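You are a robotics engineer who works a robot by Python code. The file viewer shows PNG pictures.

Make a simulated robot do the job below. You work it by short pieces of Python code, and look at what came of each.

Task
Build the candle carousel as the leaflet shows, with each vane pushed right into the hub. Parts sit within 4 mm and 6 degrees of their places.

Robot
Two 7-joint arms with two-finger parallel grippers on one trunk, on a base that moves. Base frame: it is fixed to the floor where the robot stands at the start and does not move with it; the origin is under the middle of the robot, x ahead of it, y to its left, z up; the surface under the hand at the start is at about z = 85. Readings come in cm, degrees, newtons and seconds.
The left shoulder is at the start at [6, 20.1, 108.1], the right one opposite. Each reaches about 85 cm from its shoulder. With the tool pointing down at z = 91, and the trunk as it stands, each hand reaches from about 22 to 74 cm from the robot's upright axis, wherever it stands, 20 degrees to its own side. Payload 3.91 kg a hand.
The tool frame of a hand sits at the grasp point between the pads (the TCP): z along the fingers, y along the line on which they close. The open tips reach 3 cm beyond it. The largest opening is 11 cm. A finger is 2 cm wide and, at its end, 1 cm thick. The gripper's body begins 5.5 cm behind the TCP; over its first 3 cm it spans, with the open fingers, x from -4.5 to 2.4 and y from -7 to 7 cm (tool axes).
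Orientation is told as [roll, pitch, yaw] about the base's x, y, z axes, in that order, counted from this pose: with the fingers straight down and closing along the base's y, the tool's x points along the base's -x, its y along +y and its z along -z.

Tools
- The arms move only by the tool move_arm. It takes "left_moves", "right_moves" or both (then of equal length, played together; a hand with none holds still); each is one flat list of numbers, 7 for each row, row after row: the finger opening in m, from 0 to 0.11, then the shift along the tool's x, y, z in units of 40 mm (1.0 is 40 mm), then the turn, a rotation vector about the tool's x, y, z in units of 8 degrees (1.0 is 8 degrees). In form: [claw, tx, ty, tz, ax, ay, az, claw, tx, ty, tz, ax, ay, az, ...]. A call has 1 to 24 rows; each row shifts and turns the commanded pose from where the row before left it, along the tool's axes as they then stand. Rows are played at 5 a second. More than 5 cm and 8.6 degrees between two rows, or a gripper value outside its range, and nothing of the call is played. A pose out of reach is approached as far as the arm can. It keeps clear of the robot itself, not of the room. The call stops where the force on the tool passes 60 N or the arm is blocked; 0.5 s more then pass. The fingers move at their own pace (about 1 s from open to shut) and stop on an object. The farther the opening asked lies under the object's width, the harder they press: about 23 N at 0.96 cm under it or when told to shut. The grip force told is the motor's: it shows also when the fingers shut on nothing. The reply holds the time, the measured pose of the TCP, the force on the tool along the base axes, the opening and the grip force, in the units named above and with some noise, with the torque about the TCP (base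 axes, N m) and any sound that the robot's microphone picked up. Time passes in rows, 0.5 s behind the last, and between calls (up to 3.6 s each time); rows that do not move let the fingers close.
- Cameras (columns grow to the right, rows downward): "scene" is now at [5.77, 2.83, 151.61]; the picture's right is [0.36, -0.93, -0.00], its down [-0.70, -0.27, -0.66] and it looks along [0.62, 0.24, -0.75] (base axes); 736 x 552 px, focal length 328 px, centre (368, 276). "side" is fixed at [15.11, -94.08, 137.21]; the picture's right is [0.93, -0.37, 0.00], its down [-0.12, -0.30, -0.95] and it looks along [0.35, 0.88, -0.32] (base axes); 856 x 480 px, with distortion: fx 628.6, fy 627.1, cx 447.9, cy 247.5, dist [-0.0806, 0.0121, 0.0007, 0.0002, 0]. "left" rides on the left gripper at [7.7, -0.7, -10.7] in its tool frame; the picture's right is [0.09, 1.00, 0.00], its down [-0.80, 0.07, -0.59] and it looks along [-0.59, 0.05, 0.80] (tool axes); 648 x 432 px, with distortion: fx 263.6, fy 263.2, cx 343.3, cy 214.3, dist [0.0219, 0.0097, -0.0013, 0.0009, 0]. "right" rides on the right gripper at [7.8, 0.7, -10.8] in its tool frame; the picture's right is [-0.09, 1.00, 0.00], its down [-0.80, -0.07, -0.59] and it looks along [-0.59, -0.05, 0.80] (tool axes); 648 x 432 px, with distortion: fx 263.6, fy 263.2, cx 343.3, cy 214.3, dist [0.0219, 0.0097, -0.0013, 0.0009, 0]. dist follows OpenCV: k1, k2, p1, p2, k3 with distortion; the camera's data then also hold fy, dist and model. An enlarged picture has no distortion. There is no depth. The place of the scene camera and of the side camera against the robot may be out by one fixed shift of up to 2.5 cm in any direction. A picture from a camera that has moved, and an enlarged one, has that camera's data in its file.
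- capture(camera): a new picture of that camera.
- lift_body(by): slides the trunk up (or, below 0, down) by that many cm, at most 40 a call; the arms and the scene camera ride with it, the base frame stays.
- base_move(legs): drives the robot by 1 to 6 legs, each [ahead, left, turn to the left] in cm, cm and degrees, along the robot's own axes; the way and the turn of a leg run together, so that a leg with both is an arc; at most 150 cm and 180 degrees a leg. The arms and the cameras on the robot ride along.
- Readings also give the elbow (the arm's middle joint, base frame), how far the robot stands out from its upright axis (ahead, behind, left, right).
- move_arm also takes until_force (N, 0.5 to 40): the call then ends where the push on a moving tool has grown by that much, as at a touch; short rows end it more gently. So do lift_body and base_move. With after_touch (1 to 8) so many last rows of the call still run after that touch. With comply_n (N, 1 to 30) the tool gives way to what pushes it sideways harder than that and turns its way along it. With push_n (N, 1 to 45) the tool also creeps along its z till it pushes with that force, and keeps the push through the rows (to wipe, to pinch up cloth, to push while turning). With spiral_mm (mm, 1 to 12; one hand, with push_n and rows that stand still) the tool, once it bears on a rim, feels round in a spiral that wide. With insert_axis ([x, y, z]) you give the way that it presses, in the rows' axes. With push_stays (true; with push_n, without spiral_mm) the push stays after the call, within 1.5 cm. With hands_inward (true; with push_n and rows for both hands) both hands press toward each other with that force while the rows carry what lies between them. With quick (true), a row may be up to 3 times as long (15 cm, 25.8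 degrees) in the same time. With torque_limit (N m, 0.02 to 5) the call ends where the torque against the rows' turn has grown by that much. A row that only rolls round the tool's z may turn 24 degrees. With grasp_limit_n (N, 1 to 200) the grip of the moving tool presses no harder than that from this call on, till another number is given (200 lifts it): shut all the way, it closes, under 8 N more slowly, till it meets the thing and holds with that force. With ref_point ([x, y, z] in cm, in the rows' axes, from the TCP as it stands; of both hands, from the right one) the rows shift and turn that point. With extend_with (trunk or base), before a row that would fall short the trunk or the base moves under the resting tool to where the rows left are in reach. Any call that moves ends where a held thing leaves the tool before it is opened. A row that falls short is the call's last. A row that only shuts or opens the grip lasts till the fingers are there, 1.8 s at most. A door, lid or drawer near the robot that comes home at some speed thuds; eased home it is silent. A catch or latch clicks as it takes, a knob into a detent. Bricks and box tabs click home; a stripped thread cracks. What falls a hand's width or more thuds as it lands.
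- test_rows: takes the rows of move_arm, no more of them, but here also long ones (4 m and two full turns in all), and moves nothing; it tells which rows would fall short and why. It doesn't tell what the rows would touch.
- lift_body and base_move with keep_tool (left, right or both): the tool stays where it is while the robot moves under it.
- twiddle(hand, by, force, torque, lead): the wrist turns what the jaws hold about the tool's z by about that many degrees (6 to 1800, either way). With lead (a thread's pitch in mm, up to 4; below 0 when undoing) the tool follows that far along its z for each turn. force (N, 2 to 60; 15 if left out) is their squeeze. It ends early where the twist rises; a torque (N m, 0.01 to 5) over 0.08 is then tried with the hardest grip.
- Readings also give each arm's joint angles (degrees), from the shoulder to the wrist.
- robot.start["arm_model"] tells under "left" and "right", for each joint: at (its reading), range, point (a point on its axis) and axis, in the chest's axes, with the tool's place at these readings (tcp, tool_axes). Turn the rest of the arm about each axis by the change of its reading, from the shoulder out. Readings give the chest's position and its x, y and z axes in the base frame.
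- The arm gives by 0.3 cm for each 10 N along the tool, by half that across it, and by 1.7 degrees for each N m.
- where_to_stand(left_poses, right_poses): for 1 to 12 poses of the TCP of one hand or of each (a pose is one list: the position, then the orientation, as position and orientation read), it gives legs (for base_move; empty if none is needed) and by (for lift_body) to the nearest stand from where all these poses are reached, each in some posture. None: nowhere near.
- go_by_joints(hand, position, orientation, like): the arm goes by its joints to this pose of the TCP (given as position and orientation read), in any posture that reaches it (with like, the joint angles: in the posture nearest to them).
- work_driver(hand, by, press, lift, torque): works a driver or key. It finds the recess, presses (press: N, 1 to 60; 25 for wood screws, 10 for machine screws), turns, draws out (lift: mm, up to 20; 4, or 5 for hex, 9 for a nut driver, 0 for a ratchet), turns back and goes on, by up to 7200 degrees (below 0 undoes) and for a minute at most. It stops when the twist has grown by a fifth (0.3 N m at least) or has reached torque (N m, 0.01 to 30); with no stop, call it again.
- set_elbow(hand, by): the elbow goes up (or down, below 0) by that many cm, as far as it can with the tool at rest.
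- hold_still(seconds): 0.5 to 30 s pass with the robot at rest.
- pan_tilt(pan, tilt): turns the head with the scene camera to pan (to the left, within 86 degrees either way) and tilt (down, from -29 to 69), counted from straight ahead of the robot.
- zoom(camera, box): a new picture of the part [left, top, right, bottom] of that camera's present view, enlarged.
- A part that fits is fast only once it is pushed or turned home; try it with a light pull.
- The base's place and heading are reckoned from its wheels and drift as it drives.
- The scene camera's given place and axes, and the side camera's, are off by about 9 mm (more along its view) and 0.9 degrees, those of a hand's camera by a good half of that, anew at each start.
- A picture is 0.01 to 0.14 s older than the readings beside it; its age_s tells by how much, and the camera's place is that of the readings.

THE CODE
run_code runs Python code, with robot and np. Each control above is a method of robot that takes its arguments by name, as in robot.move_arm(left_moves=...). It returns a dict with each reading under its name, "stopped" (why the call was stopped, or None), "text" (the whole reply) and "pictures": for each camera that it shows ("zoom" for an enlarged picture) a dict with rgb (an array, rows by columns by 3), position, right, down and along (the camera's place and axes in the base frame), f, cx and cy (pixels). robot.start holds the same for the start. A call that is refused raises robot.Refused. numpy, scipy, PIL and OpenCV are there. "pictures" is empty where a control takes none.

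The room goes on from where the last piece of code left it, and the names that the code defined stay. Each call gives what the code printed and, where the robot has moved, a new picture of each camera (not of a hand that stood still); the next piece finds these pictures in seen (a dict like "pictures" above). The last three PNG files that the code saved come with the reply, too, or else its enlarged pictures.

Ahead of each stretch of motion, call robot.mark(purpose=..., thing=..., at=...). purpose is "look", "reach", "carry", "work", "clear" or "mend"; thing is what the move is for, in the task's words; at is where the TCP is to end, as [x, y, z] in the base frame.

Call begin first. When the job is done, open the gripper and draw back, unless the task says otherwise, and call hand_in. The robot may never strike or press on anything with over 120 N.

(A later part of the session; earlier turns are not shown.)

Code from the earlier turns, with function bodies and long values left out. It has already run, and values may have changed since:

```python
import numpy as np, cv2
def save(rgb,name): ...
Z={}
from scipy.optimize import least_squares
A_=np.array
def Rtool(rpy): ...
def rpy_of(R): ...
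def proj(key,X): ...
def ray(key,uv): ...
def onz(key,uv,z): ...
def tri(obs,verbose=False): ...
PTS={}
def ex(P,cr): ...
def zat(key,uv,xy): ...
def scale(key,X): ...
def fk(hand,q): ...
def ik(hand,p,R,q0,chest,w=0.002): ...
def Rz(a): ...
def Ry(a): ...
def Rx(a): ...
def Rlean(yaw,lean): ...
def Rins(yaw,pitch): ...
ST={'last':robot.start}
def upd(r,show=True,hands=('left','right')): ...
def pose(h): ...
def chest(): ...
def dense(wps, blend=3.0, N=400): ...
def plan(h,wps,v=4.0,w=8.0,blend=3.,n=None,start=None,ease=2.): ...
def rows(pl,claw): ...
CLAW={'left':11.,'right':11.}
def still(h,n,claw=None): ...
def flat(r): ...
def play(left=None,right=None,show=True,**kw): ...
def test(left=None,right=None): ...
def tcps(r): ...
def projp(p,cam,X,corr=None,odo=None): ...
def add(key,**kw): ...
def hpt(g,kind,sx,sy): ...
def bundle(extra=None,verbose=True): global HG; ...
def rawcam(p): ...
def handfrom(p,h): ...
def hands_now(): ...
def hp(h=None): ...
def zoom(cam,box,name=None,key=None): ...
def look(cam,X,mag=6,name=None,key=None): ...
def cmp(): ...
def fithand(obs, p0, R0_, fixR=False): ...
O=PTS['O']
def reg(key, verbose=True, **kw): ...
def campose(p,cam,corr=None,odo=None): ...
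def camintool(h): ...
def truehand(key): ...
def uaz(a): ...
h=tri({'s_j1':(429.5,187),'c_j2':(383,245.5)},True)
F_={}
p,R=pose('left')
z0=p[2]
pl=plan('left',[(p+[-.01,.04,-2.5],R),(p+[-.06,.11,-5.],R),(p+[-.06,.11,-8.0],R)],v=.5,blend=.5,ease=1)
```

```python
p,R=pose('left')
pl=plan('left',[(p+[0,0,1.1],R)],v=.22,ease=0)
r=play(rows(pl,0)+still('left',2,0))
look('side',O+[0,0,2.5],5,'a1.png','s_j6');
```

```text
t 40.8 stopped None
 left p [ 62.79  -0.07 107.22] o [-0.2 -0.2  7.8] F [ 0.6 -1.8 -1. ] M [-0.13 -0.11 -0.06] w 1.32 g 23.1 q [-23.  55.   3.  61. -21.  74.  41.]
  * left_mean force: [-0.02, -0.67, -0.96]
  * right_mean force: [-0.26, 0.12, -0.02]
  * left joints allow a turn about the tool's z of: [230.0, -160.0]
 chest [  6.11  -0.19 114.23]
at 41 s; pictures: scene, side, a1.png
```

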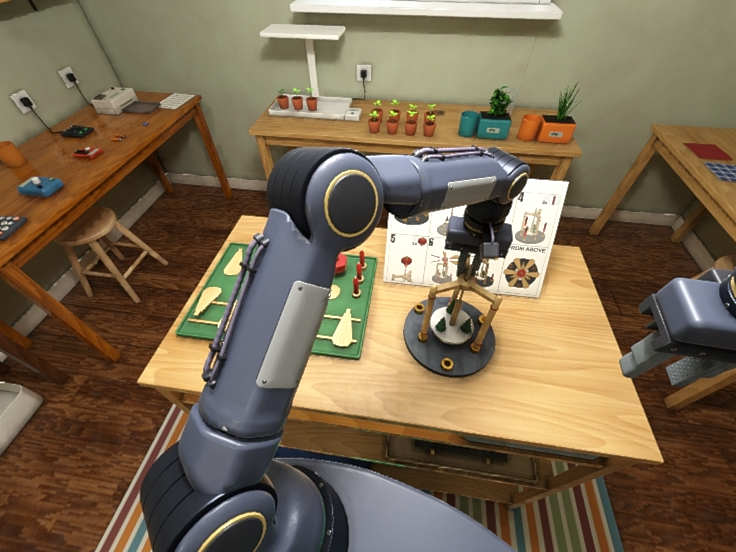

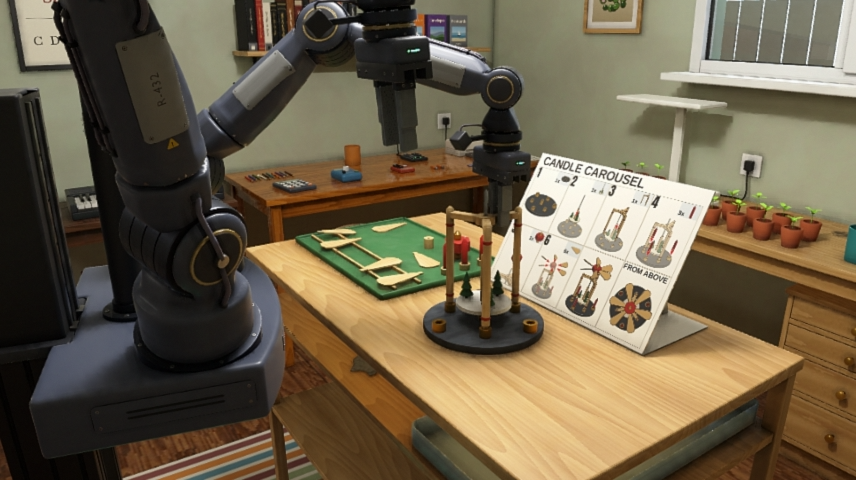

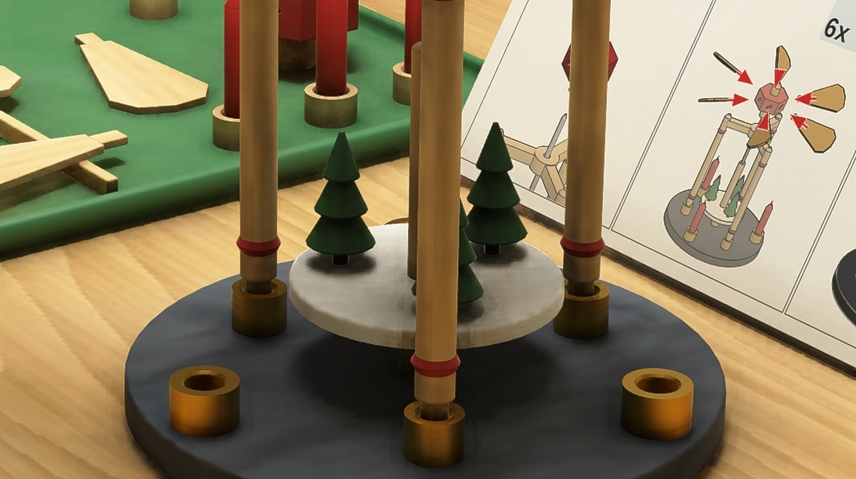

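```python
zoom('side',[560,285,610,320],'a1.png'); zoom('side',[630,240,680,275],'a2.png'); zoom('side',[462,305,512,345],'a3.png','s_j7')
```

```text
at 41 s; pictures: a1.png, a2.png, a3.png
```

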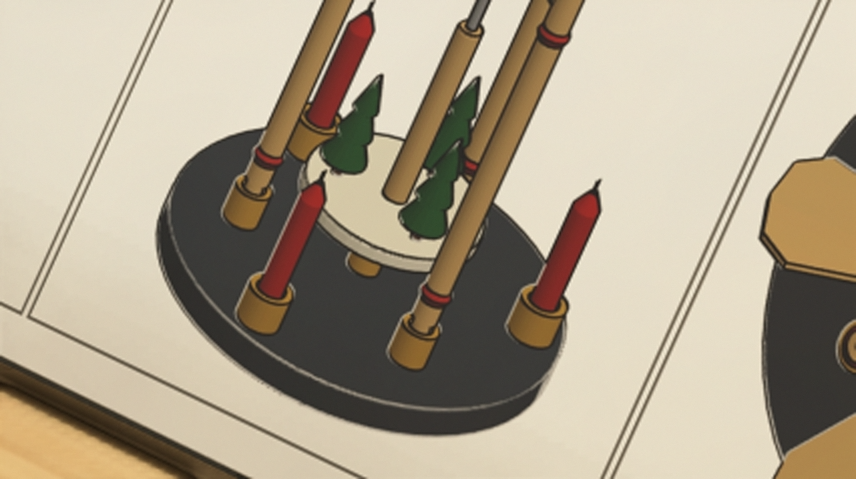

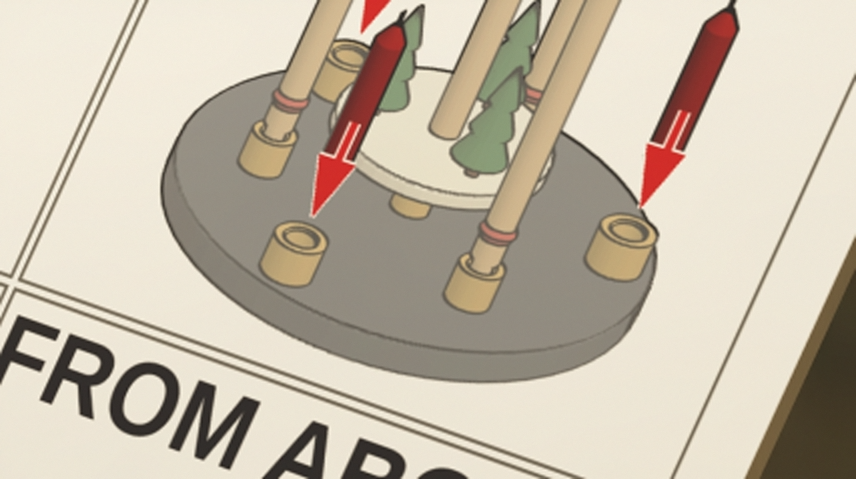

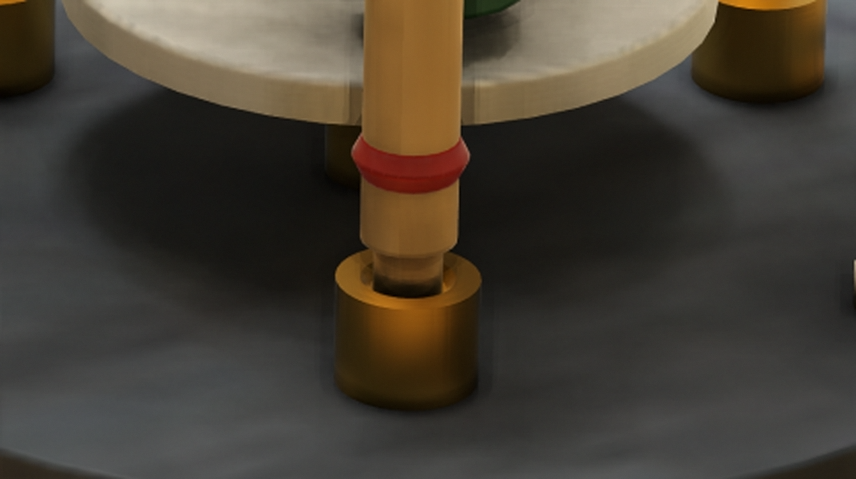

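```python
from scipy.spatial import cKDTree
def boxpts(x,y,z,st=.6):
    g=[np.linspace(a,b,max(2,int(np.ceil((b-a)/st))+1)) for a,b in (x,y,z)]
    P=np.stack(np.meshgrid(*g,indexing='ij'),-1).reshape(-1,3)
    m=np.zeros(len(P),bool)
    for i,(a,b) in enumerate((x,y,z)): m|=np.isclose(P[:,i],a)|np.isclose(P[:,i],b)
    return P[m]
def cylpts(a,b,r,st=.7,caps=True):
    a,b=A_(a,float),A_(b,float); L=np.linalg.norm(b-a); u=(b-a)/L; v=np.cross(u,[.3,.5,.81]); v/=np.linalg.norm(v); w=np.cross(u,v)
    out=[]
    for rr,ts in [(r,np.linspace(0,L,max(2,int(L/st)+1)))]+([(q,[0,L]) for q in np.arange(0,r,st)] if caps else []):
        an=np.linspace(0,2*np.pi,max(5,int(2*np.pi*rr/st)),endpoint=False)
        for t in ts: out.append(a+t*u+rr*(np.outer(np.cos(an),v)+np.outer(np.sin(an),w)))
    return np.concatenate(out)
BODY=np.concatenate([boxpts((-4.5,2.4),(-7,7),(-12,-5.5),.8),cylpts([0,0,-12],[0,0,-25],5,1.),boxpts((6,11),(-3,3),(-14.5,-9),.8),boxpts((2.4,7),(-1.5,1.5),(-17,-12),1.)])
def grip_pts(w,fingers=True):
    if not fingers: return BODY
    P=[BODY]
    for s in (1,-1):
        for y,z,x in (((w/2,w/2+1),(.3,3),1),((w/2,w/2+1.8),(-4,.3),1.1),((w/2,w/2+2.2),(-5.5,-4),1.2)):
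            P.append(boxpts((-x,x),y,z,.5)*[1,s,1])
    return np.concatenate(P)
def obstacles(hub=False,candles=('c1','c2','c3'),trayhub=True,extra=()):
    P=[cylpts([*O[:2],85],[*O[:2],86.6],11),cylpts([*O[:2],89.3],[*O[:2],90.2],5),cylpts([*O[:2],90],[*O[:2],95.4],4.2),cylpts([*O[:2],95],[*O[:2],110.7],.35,.4)]
    for n in 'BDF':
        q=PTS[n]; P+=[cylpts([*q[:2],86],[*q[:2],106.6],.85,.4),cylpts([*q[:2],105.2],[*O[:2],105.2],.85,.4)]
    for n in candles:
        q=PTS[n]; P.append(cylpts([*q[:2],86],[*q[:2],94.3 if n in 'ACE' else 93.6],.7,.4))
    if trayhub: q=PTS['Ht']; P+=[cylpts([*q[:2],86],[*q[:2],90.4],3.2),cylpts([*q[:2],90],[*q[:2],92.5],.9)]
    a,b,c=A_([70.3,19.6,85.5]),A_([79.1,-21.1,85.5]),A_([84.7,22.9,111.4])
    s,t=np.meshgrid(np.linspace(0,1,50),np.linspace(0,1,36)); P.append(a+s.reshape(-1,1)*(b-a)+t.reshape(-1,1)*(c-a))
    return cKDTree(np.concatenate(P+list(extra)))
def check(h,pl,w,tree,q=None,verbose=True,fingers=True):
    q=A_(ST['last'][h+'_joint angles'],float) if q is None else q; G=grip_pts(w,fingers); out=[]
    for p,R in pl:
        q,e,pts=ik(h,p,R,q,chest(),w=.01); W=G@R.T+p
        arm=cylpts(pts[3],pts[5],5.5,1.5,False)
        out.append((tree.query(W)[0].min(),tree.query(arm)[0].min(),W[:,2].min(),e))
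    out=A_(out)
    if verbose: print(h,'hand gap',np.round(out[:,0],1),'arm gap',out[:,1].min().round(1),'low',out[:,2].min().round(1),'ik',out[:,3].max().round(2),'q',np.round(q))
    return q
LEAN=22
def candle_pose(xy,zc,yaw):
    R=Rlean(yaw,LEAN); return A_([xy[0],xy[1],zc])-1.7*R[:,2],R
p,R=pose('left')
robot.mark(purpose="work",thing="frame",at=list(p-[0,0,.2]))
r=play(rows(plan('left',[(p+[0,0,-.7],R)],v=.2,ease=0),0),until_force=5)
robot.mark(purpose="clear",thing="frame",at=list(p+[0,0,5]))
r=play(still('left',1,3.2))
p,R=pose('left')
gp,gR=candle_pose(PTS['c3']+[-.1,.2,0],90.6,-55)
pl=plan('left',[(p+[.3,0,6.5],R),([68,21,110],Rlean(-35,14)),(gp+[0,0,6],gR),(gp,gR)],v=3.6,blend=2.5)
check('left',pl,3.2,obstacles(candles=('c1','c2'))); test(rows(pl,3.2))
look('side',O+[0,0,2.5],5,'a1.png','s_j8');
```

```text
t 42.1 stopped stopped in row 4 (left hand): the force on the tool changed by as much as was asked; the commanded pose now lies on the row's line, as far along as the tool got
 left p [ 62.67  -0.05 107.19] o [-0.1 -0.2  7.8] F [ 0.1 -1.  -0.7] M [-0.09 -0.09 -0.05] w 1.32 g 23.2 q [-23.  55.   3.  61. -21.  74.  41.]
  * left joints allow a turn about the tool's z of: [230.0, -160.0]
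  * stopped in row 4 (left hand): the force on the tool changed by as much as was asked; the commanded pose now lies on the row's line, as far along as the tool got
 chest [  6.1   -0.19 114.23]
t 42.9 stopped None
 left p [ 62.72  -0.14 107.13] o [ 0.  -0.4  7.9] F [-0.7 -0.2 -0.2] M [ 0.    0.01 -0.03] w 3.23 g 0.1 q [-24.  55.   3.  61. -22.  74.  41.]
  * left_mean force: [0.24, -0.33, -0.33]
  * right_mean force: [0.04, -0.09, -0.41]
  * left joints allow a turn about the tool's z of: [230.0, -160.0]
 chest [  6.09  -0.19 114.24]
left hand gap [ 0.5  0.5  1.9  2.5  3.6  4.9  7.4 10.3 11.7 10.   8.1  6.5  5.2  2.5  1.4  0.5  0.5] arm gap 11.8 low 89.0 ik 0.01 q [ 24.  61.  22.  59. -23.  51. -59.]
16 rows; every row is in reach
at 43 s; pictures: scene, left, side, a1.png
```

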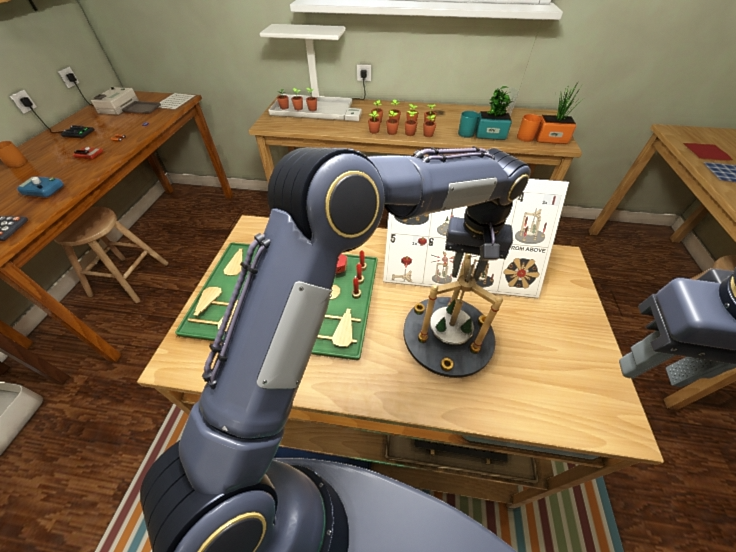

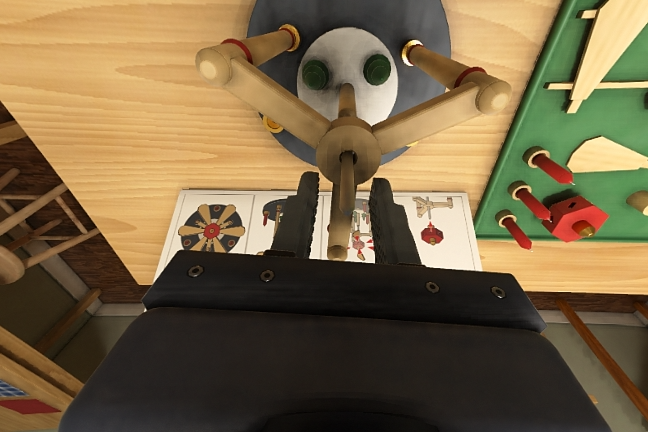

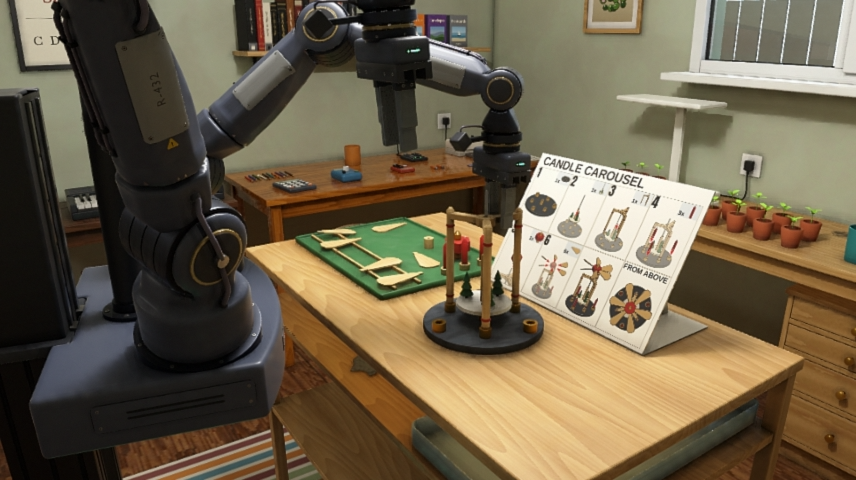

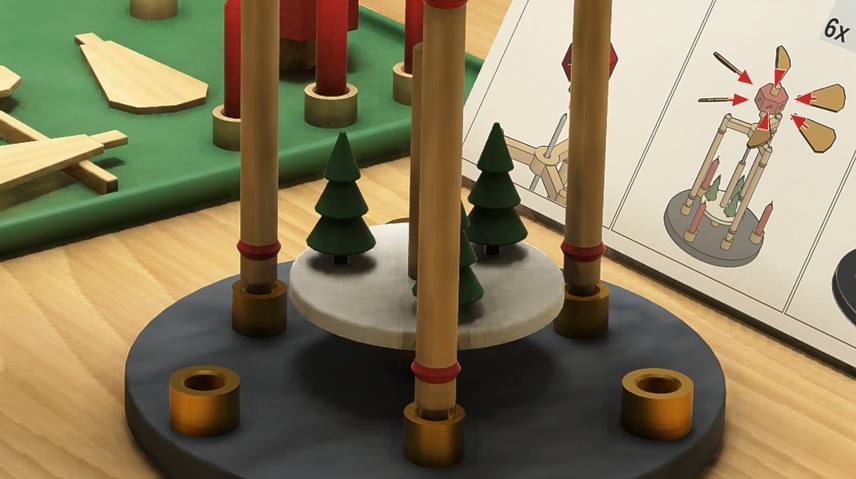

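```python
T=obstacles(candles=('c1','c2'))
for yaw in (10,-10,-35,-55,-75,-90,-105):
    gp,gR=candle_pose(PTS['c3'],90.6,yaw); print(yaw,end=' '); check('left',[(gp+[0,0,z],gR) for z in (6,3,0)],2.8,T)
T=obstacles(candles=('c1',))
for yaw in (30,10,-10,-35,-75):
    gp,gR=candle_pose(PTS['c2'],90.6,yaw); print('c2',yaw,end=' '); check('left',[(gp+[0,0,z],gR) for z in (6,3,0)],2.8,T)
T=obstacles(candles=('c1','c2'))
for yaw in (-90,-100,-112):
    gp,gR=candle_pose(PTS['C'],91.3,yaw); print('C',yaw,end=' '); check('left',[(gp+[0,0,z],gR) for z in (6,3,0)],2.8,T)
for yaw in (7,-10):
    gp,gR=candle_pose(PTS['A'],91.3,yaw); print('A',yaw,end=' '); check('left',[(gp+[0,0,z],gR) for z in (6,3,0)],2.8,T)
T=obstacles(candles=('A','C'))
for yaw in (10,30,50):
    gp,gR=candle_pose(PTS['c1'],90.6,yaw); print('c1 right',yaw,end=' '); check('right',[(gp+[0,0,z],gR) for z in (6,3,0)],2.8,T)
for yaw in (105,115,127):
    gp,gR=candle_pose(PTS['E'],91.3,yaw); print('E right',yaw,end=' '); check('right',[(gp+[0,0,z],gR) for z in (6,3,0)],2.8,T)
```

```text
10 left hand gap [4.2 2.3 1.2] arm gap 13.5 low 89.0 ik 0.03 q [  3.  55.  -6.  74. -33.  30.  27.]
-10 left hand gap [3.8 2.5 1.3] arm gap 13.6 low 89.0 ik 0.04 q [ 12.  55.   6.  73. -33.  31.   1.]
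-35 left hand gap [2.9 1.5 0.4] arm gap 14.1 low 89.0 ik 0.05 q [ 22.  58.  20.  67. -30.  40. -33.]
-55 left hand gap [2.4 1.2 0.7] arm gap 14.0 low 89.0 ik 0.05 q [ 25.  62.  25.  59. -27.  52. -57.]
-75 left hand gap [2.4 1.7 1.1] arm gap 13.6 low 89.0 ik 0.06 q [ 24.  67.  27.  47. -25.  65. -80.]
-90 left hand gap [2.6 1.8 1.1] arm gap 12.9 low 89.0 ik 0.07 q [ 21.  71.  26.  37. -24.  75. -96.]
-105 left hand gap [2.6 1.5 1.4] arm gap 10.8 low 89.0 ik 0.12 q [  17.   77.   22.   23.  -22.   87. -113.]
c2 30 left hand gap [3.9 2.7 1.6] arm gap 12.0 low 89.0 ik 0.04 q [-11.  54. -20.  85. -34.  26.  57.]
c2 10 left hand gap [4.3 2.8 1.6] arm gap 14.3 low 89.0 ik 0.04 q [ -2.  50. -10.  87. -37.  22.  34.]
c2 -10 left hand gap [3.8 2.6 1.4] arm gap 15.4 low 89.0 ik 0.04 q [ 11.  49.   3.  86. -36.  24.   7.]
c2 -35 left hand gap [2.9 1.5 0.4] arm gap 15.0 low 89.0 ik 0.05 q [ 24.  51.  19.  81. -33.  33. -27.]
c2 -75 left hand gap [2.4 1.7 1.1] arm gap 14.7 low 89.0 ik 0.06 q [ 29.  60.  30.  66. -29.  56. -74.]
C -90 left hand gap [0.8 0.8 0.8] arm gap 8.6 low 89.7 ik 0.05 q [ 15.  62.  33.  77. -36.  51. -64.]
C -100 left hand gap [1.9 1.9 1.9] arm gap 9.2 low 89.7 ik 0.05 q [ 15.  64.  34.  73. -35.  57. -74.]
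C -112 left hand gap [3.3 3.3 2.9] arm gap 9.8 low 89.7 ik 0.06 q [ 13.  66.  35.  68. -35.  64. -87.]
A 7 left hand gap [3.3 3.3 2.9] arm gap 11.0 low 89.7 ik 0.08 q [-55.  57. -24. 109. -41.  18.  84.]
A -10 left hand gap [1.3 1.3 1.3] arm gap 10.3 low 89.7 ik 0.08 q [-51.  55. -22. 112. -46.  11.  70.]
c1 right 10 right hand gap [7.1 5.3 4.7] arm gap 10.2 low 89.0 ik 0.05 q [-47.  85.  -9.  45. -23.  48.  48.]
c1 right 30 right hand gap [7.5 5.8 5.3] arm gap 8.0 low 89.0 ik 0.04 q [-42.  82.  -4.  50. -24.  41.  26.]
c1 right 50 right hand gap [4.9 4.8 4.8] arm gap 5.8 low 89.0 ik 0.04 q [-36.  81.   4.  50. -23.  41.   0.]
E right 105 right hand gap [0.8 0.8 0.8] arm gap 8.3 low 89.7 ik 0.06 q [  7.  64.  20.  65. -19.  60. -91.]
E right 115 right hand gap [1.9 1.9 1.9] arm gap 8.7 low 89.7 ik 0.07 q [   6.   66.   21.   60.  -20.   66. -100.]
E right 127 right hand gap [3.3 3.3 2.9] arm gap 8.7 low 89.7 ik 0.08 q [   5.   69.   20.   54.  -21.   73. -111.]
at 43 s; pictures: none, as the robot has not moved
```

```python
p,R=pose('left')
gp,gR=candle_pose(PTS['c3']+[-.1,.2,0],90.6,-82)
pl=plan('left',[(p+[.3,0,6.5],R),([68,21,110],Rlean(-50,14)),(gp+[0,0,7],gR),(gp+[0,0,3.2],gR)],v=3.6,blend=2.5)
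check('left',pl,2.8,obstacles(candles=('c1','c2'))); test(rows(pl,2.8))
robot.mark(purpose="reach",thing="candle",at=list(gp))
r=play(rows(pl,2.8)+still('left',1,2.8)); cmp()
look('left',PTS['c3']+[0,0,-3],2.2,'a1.png','l_k1')
p,R=hp('left'); print(proj('l_k1',[PTS['c3'],PTS['c2'],PTS['c1']]))
```

```text
left hand gap [ 0.3  0.3  1.9  2.5  3.7  4.6  6.7  9.1 11.8 11.2  9.7  7.7  6.   5.   2.8  1.8  1.8] arm gap 11.8 low 92.2 ik 0.01 q [ 22.  66.  26.  43. -23.  72. -87.]
16 rows; every row is in reach
t 46.7 stopped None
 left p [72.3  27.94 95.17] o [ -0.5 -22.1 -81.7] F [0.4 0.3 1.3] M [-0.01  0.02 -0.03] w 2.79 g 0.1 q [ 22.  68.  25.  39. -21.  74. -89.]
  * left joints allow a turn about the tool's z of: [90.0, -280.0]
 chest [  6.09  -0.13 114.25]
left cam-derived [72.47 27.76 95.08] [ -0.47 -22.02 -81.75] minus reading [ 0.17 -0.18 -0.09]
right cam-derived [ 38.15 -20.01 125.52] [-0.17 -4.93  9.86] minus reading [-0.07 -0.06  0.07]
[[319.58 299.06]
 [139.83 291.06]
 [-38.74 283.2 ]]
at 47 s; pictures: scene, left, side, a1.png
```

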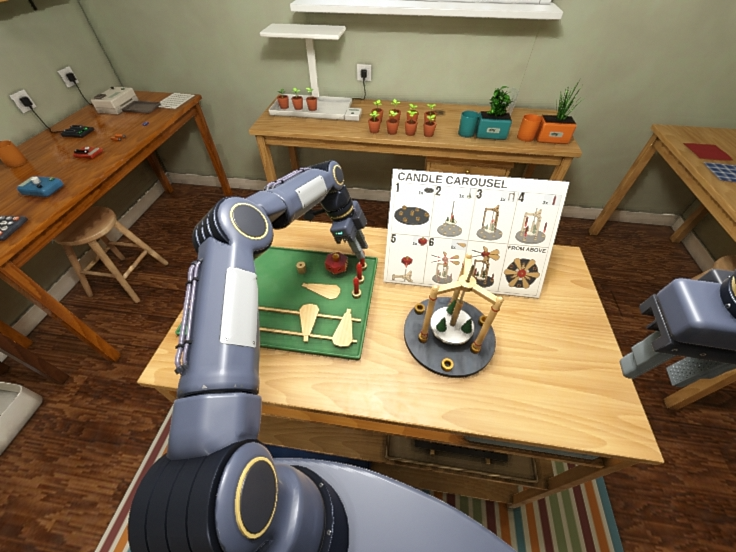

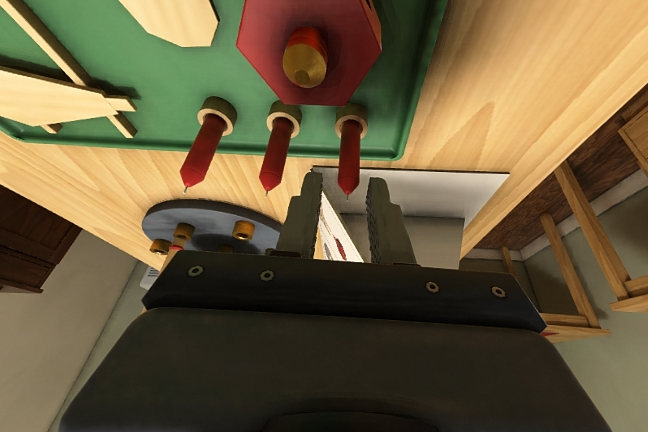

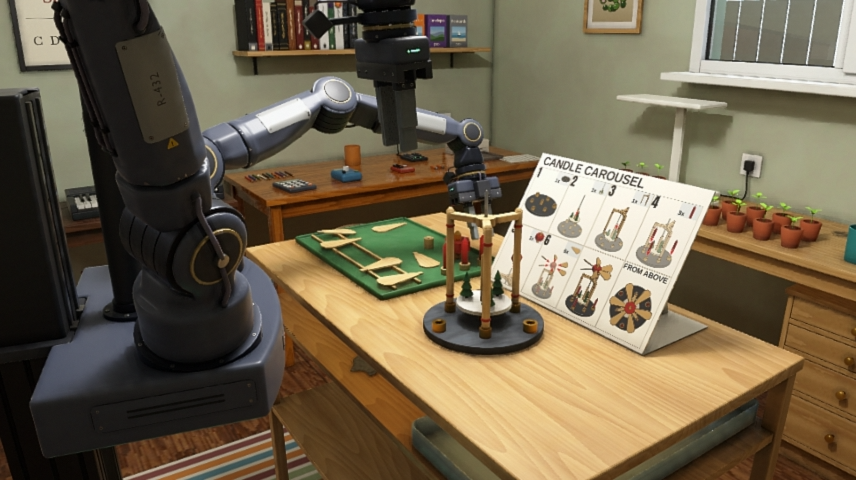

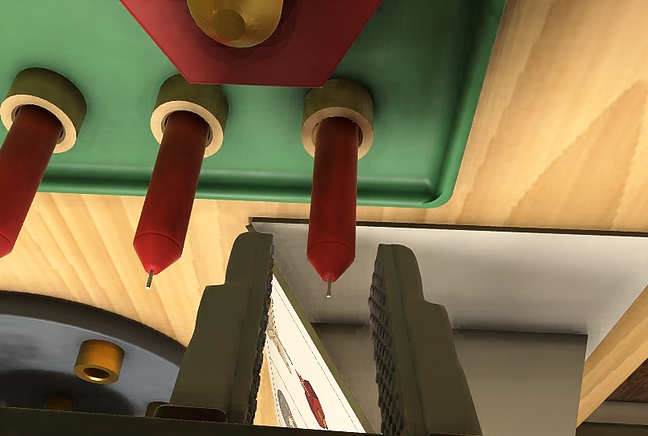

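```python
reg('l_k1',c3=(330,297),c2=(148.5,289),Ht=(231,27))
pt,Rt=truehand('l_k1'); g0,_=candle_pose(PTS['c3'],90.6,-82); d=g0-pt; print(d,Rt.T@d)
p,R=pose('left')
pl=plan('left',[(p+d*[1,1,.25],R),(p+d,R)],v=1.3,blend=.5)
r=play(rows(pl,2.8),show=False)
r=play(still('left',2,0))
assert 1.0<r['left_grip_width']<1.6
p,R=pose('left')
Rr_=Rz(-30); rel=p-A_([*PTS['c3'][:2],0])
end=A_([*PTS['C'][:2],0])+Rr_@rel+[0,0,3.0]
pl=plan('left',[(p+[0,0,5.0],R),(end+[1.5,3,1.5],Rr_@R),(end,Rr_@R)],v=3.2,blend=2)
check('left',pl,1.3,obstacles(candles=('c1','c2')))
cand=A_([ (q+Rq@(R.T@(A_([*PTS['c3'][:2],85.85])-p))) for q,Rq in pl]); print(cand)
look('left',PTS['c3']+[0,0,-4],2.2,'a1.png','l_k2')
```

```text
l_k1 before [-11.84   3.13] rms after 0.31 [-0.32  0.05  0.09  0.    0.15 -0.1 ]
[ 0.22 -0.03 -2.91] [1.03 0.23 2.72]
t 49.6 stopped None
 left p [72.48 27.64 92.31] o [ -0.5 -22.1 -81.7] F [1.4 0.3 1.2] M [ 0.   -0.05  0.01] w 1.28 g 22.7 q [ 22.  71.  24.  38. -22.  72. -90.]
  * left_mean force: [0.18, -0.13, 0.33]
  * right_mean force: [-0.04, 0.16, -0.22]
  * left joints allow a turn about the tool's z of: [90.0, -280.0]
 chest [  6.09  -0.14 114.25]
left hand gap [1.9 1.9 2.4 1.9 2.1 2.7 2.7 4.  5.4 5.5 4.  3.4] arm gap 11.0 low 89.1 ik 0.0 q [  9.  62.  28.  67. -26.  65. -90.]
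[[72.51 26.93 85.85]
 [72.51 26.93 86.56]
 [72.51 26.93 88.7 ]
 [71.83 25.51 90.75]
 [70.59 22.92 90.73]
 [69.36 20.33 90.65]
 [68.12 17.75 90.57]
 [66.88 15.17 90.49]
 [65.65 12.6  90.41]
 [64.42 10.08 89.93]
 [63.54  8.3  89.14]
 [63.25  7.72 88.85]]
at 50 s; pictures: scene, left, side, a1.png
```

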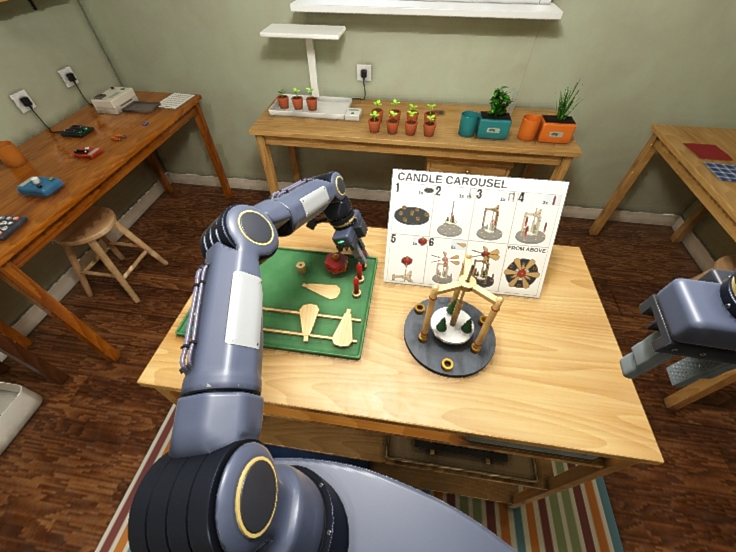

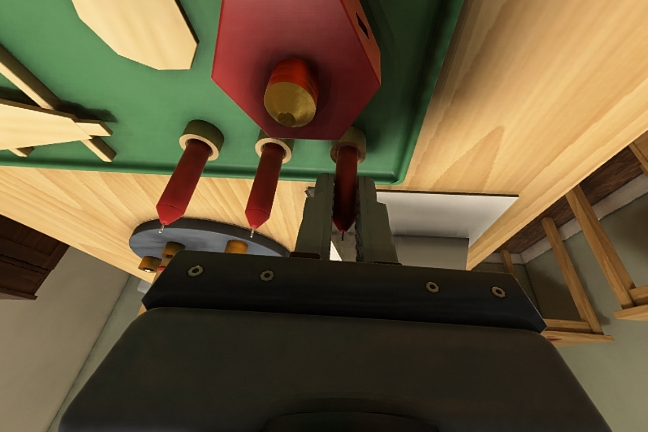

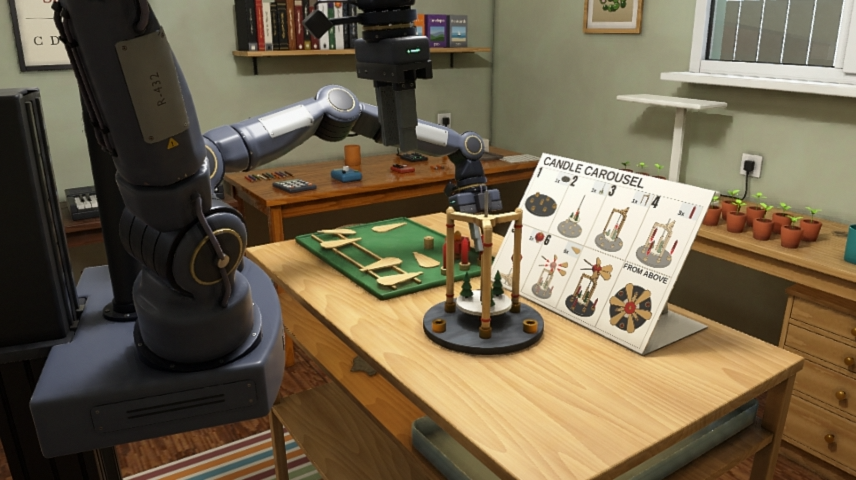

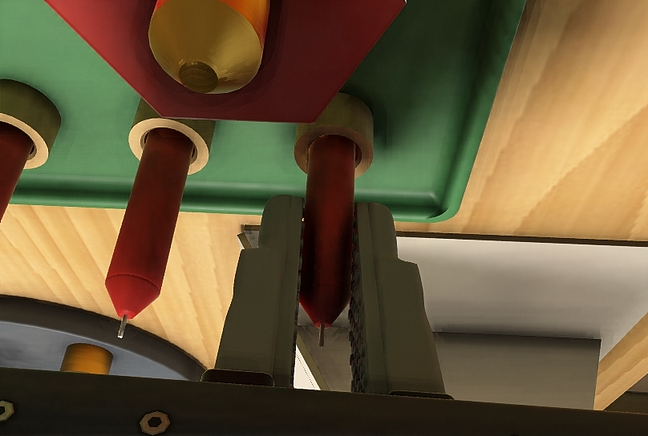

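```python
end=A_([*PTS['C'][:2],0])+Rr_@rel+[0,-.15,3.3]
pl=plan('left',[(p+[0,0,5.0],R),(end+[.3,.6,2.0],Rr_@R),(end,Rr_@R)],v=3.2,blend=1.6)
robot.mark(purpose="carry",thing="candle",at=list(end-[0,0,2.6]))
r=play(rows(pl,0)+still('left',2,0)); cmp()
look('left',PTS['C']+[0,0,1],3,'a1.png','l_k3'); look('scene',PTS['C']+[-2,-2,1],6,'a2.png','c_k3'); look('right',PTS['C']+[-2,-2,1],5,'a3.png','r_k3')
```

```text
t 53.0 stopped None
 left p [63.43  8.17 95.3 ] o [  -0.3  -22.1 -112. ] F [-0.3  0.5 -0.8] M [-0.02  0.    0.02] w 1.28 g 23.1 q [ 10.  64.  29.  66. -27.  66. -91.]
  * left_mean force: [-0.2, 0.01, -0.17]
  * right_mean force: [0.05, 0.27, 0.18]
  * left joints allow a turn about the tool's z of: [90.0, -300.0]
 chest [  6.09  -0.18 114.24]
left cam-derived [63.48  8.16 95.37] [  -0.16  -22.02 -112.15] minus reading [ 0.05 -0.01  0.07]
right cam-derived [ 38.23 -20.01 125.66] [-0.19 -4.89  9.9 ] minus reading [0.01 0.13 0.04]
at 53 s; pictures: scene, left, side, a1.png, a2.png, a3.png
```

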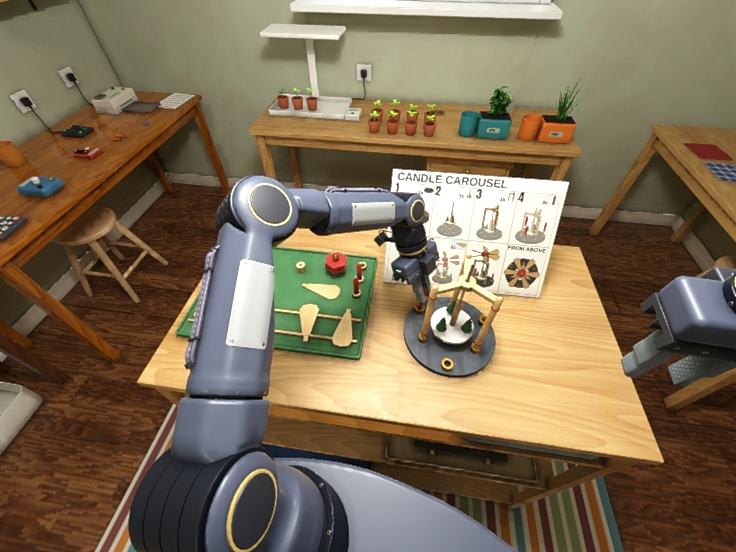

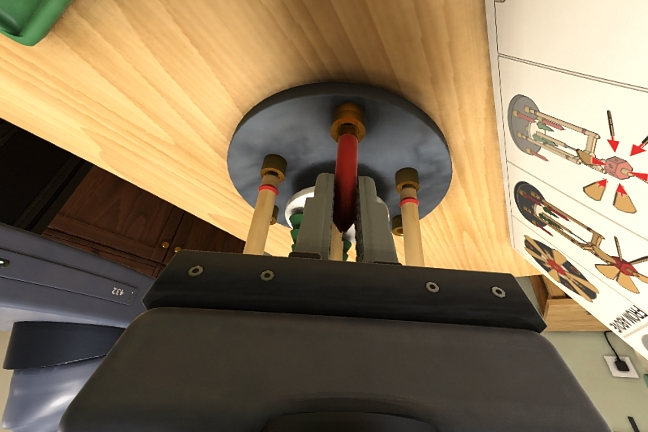

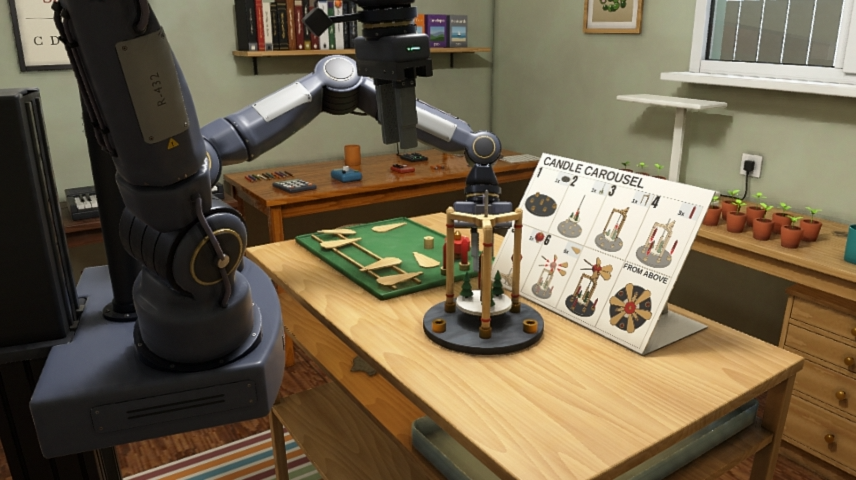

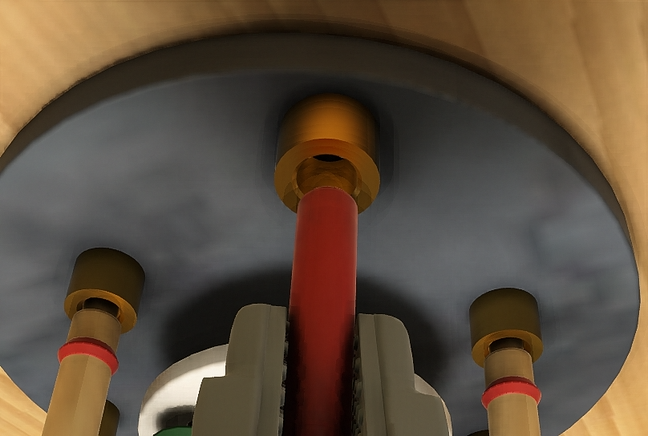

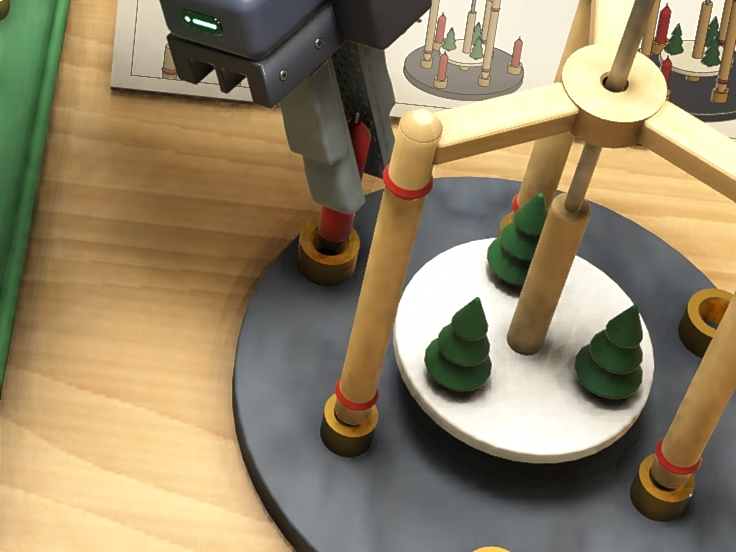

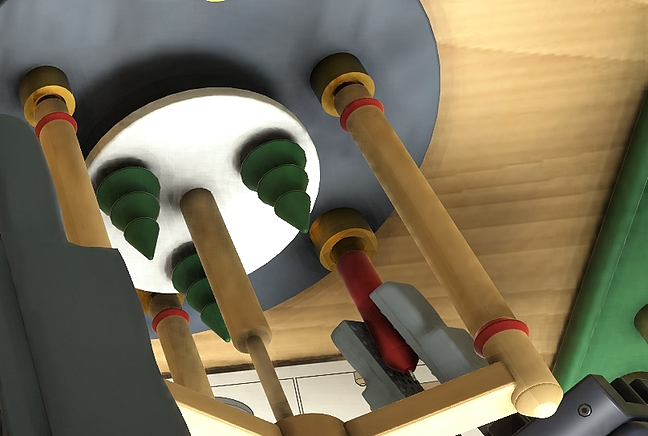

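```python
AN=np.linspace(0,2*np.pi,721)
def cdist(key,c,r,uvs,shift=(0,0)):
    q=proj(key,c+r*np.stack([np.cos(AN),np.sin(AN),0*AN],1))+shift; m=q.mean(0); out=[]
    for uv in uvs:
        i=np.argmin(np.linalg.norm(q[:-1]-uv,axis=1)); t=q[i+1]-q[i-1 if i else -2]; nn=A_([t[1],-t[0]]); nn/=np.linalg.norm(nn)
        if nn@(q[i]-m)<0: nn=-nn
        out.append(nn@(A_(uv)-q[i]))
    return A_(out)
def rimoffset(c_ref,r_ref,ref,r_obj,obj,h0=.8):
    sh={}
    for k,uvs in ref.items():
        x0=np.mean(uvs[:2],0)-proj(k,c_ref)[0]
        s=least_squares(lambda x:cdist(k,c_ref,r_ref,uvs,x),x0); sh[k]=s.x; print(k,'shift',s.x,'res',s.fun)
    s=least_squares(lambda x:np.concatenate([cdist(k,c_ref+x,r_obj,u,sh[k]) for k,u in obj.items()]),[0,0,h0]); print('offset',s.x,'res',s.fun)
    return s.x
off=rimoffset(PTS['C'],1.22,{'l_k3':[(274,180),(381,181),(327,140)],'c_k3':[(300,238),(359,240),(329,261)],'r_k3':[(320,258),(377,244),(345,229)]},
 .66,{'l_k3':[(298,207),(357,208),(327,186)],'c_k3':[(319,228),(350,231),(334,242)],'r_k3':[(336,268),(368,256),(351,250)]})
print('wick',onz('c_k3',(357,114),PTS['C'][2]+off[2]+7.7)-PTS['C'])
```

```text
l_k3 shift [ 1.39 -3.2 ] res [ 1.62  1.62 -0.02]
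c_k3 shift [-0.78 -1.52] res [ 0.36  0.35 -0.06]
r_k3 shift [0.54 5.22] res [0.25 0.26 0.06]
offset [ 0.01 -0.11  0.75] res [ 1.28  0.73  0.5  -0.84  0.38  1.73  1.48  1.06 -1.63]
wick [-0.12 -0.11  8.45]
at 53 s; pictures: none, as the robot has not moved
```

```python
def lower(h,dxy,dz,force=6,v=.4,first=.3):
    p,R=pose(h); d=A_([dxy[0],dxy[1],0.])
    pl=plan(h,[(p+d+[0,0,-first],R),(p+d+[0,0,-dz],R)],v=v,blend=.15,ease=1)
    r=play(**{h:rows(pl,CLAW[h])},until_force=force); print('sank',round(p[2]-pose(h)[0][2],2)); return r
r=lower('left',(-.01,.1),3.2,8)
look('left',PTS['C']+[0,0,1],3,'a1.png','l_k4'); look('scene',PTS['C']+[-2,-2,1],6,'a2.png','c_k4')
```

```text
t 55.5 stopped stopped in row 10 (left hand): the force on the tool changed by as much as was asked; the commanded pose now lies on the row's line, as far along as the tool got
 left p [63.43  8.31 93.19] o [  -0.4  -22.1 -112. ] F [0.2 0.4 0.3] M [0.01 0.   0.  ] w 1.28 g 23.8 q [ 11.  66.  28.  66. -28.  64. -92.]
  * left joints allow a turn about the tool's z of: [90.0, -300.0]
  * stopped in row 10 (left hand): the force on the tool changed by as much as was asked; the commanded pose now lies on the row's line, as far along as the tool got
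 chest [  6.07  -0.18 114.23]
sank 2.11
at 56 s; pictures: scene, left, side, a1.png, a2.png
```

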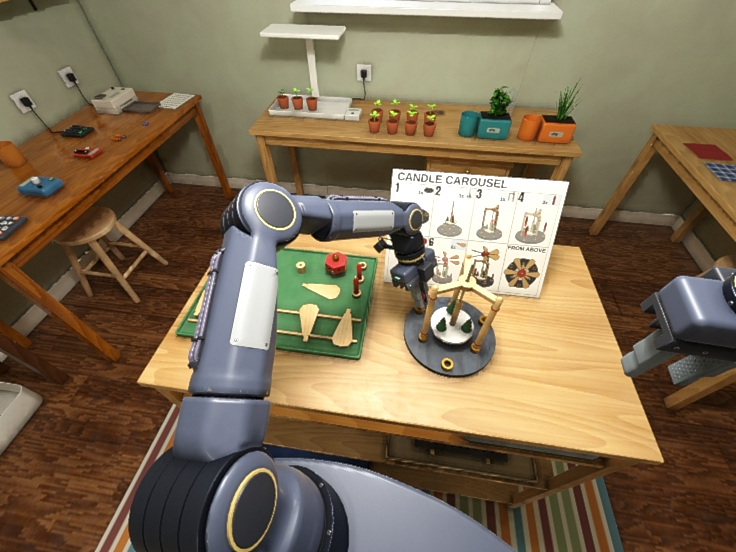

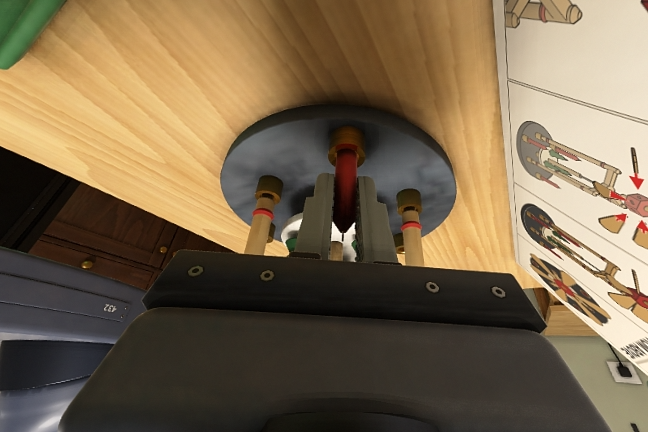

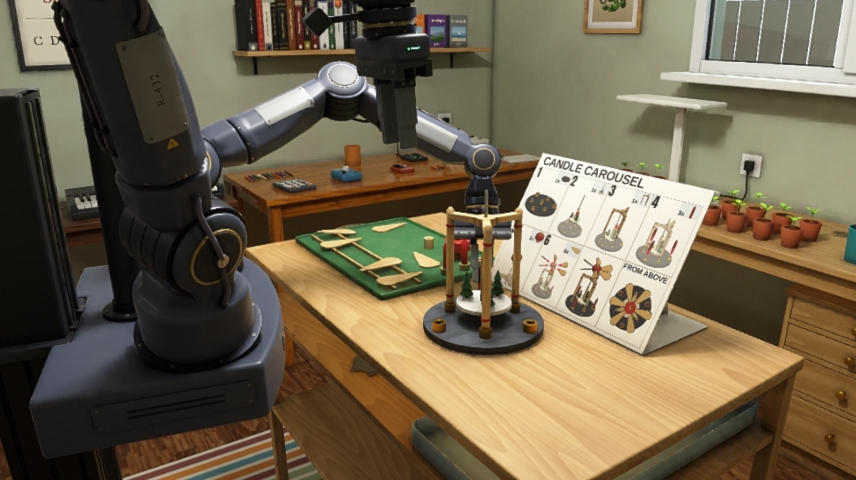

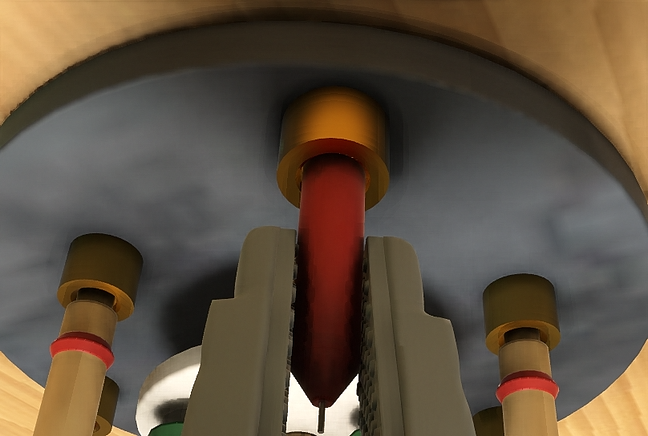

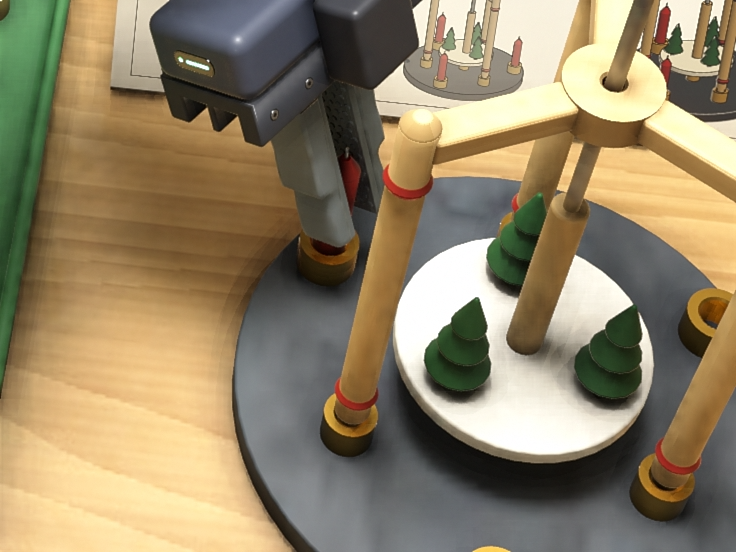

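```python
robot.mark(purpose="work",thing="candle",at=list(pose('left')[0]))
p,R=pose('left')
r=play(still('left',5,0),push_n=12,insert_axis=[float(x) for x in R.T@A_([0,0,-1.])])
look('scene',PTS['C']+[-2,-2,1],6,'a1.png','c_k5')
p,R=pose('left')
r=play(rows(plan('left',[(p+[0,0,.75],R)],v=.2,ease=0),0)+still('left',2,0))
look('scene',PTS['C']+[-2,-2,1],6,'a2.png','c_k6')
print('wick',zat('c_k4',(347,148),PTS['C']))
```

```text
t 56.8 stopped None
 left p [63.38  8.3  93.16] o [   0.2  -22.4 -112.1] F [ 0.1 -0.1 13.2] M [-0.07  0.04  0.01] w 1.28 g 23.4 q [ 11.  66.  28.  66. -28.  63. -92.]
  * left_mean force: [-0.76, -0.15, 12.18]
  * right_mean force: [-0.06, -0.08, -0.11]
  * left joints allow a turn about the tool's z of: [90.0, -300.0]
 chest [  5.86  -0.16 114.19]
t 58.0 stopped None
 left p [63.44  8.32 93.18] o [   0.1  -22.2 -112.1] F [1.8 0.8 0.2] M [ 0.   -0.08  0.  ] w 1.28 g 23.1 q [ 11.  65.  28.  66. -28.  63. -92.]
  * left_mean force: [1.47, 0.54, 0.32]
  * right_mean force: [0.22, -0.13, -0.14]
  * left joints allow a turn about the tool's z of: [90.0, -300.0]
 chest [  6.12  -0.16 114.23]
wick [63.25  7.75 94.33]
at 58 s; pictures: scene, side, a1.png, a2.png
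```

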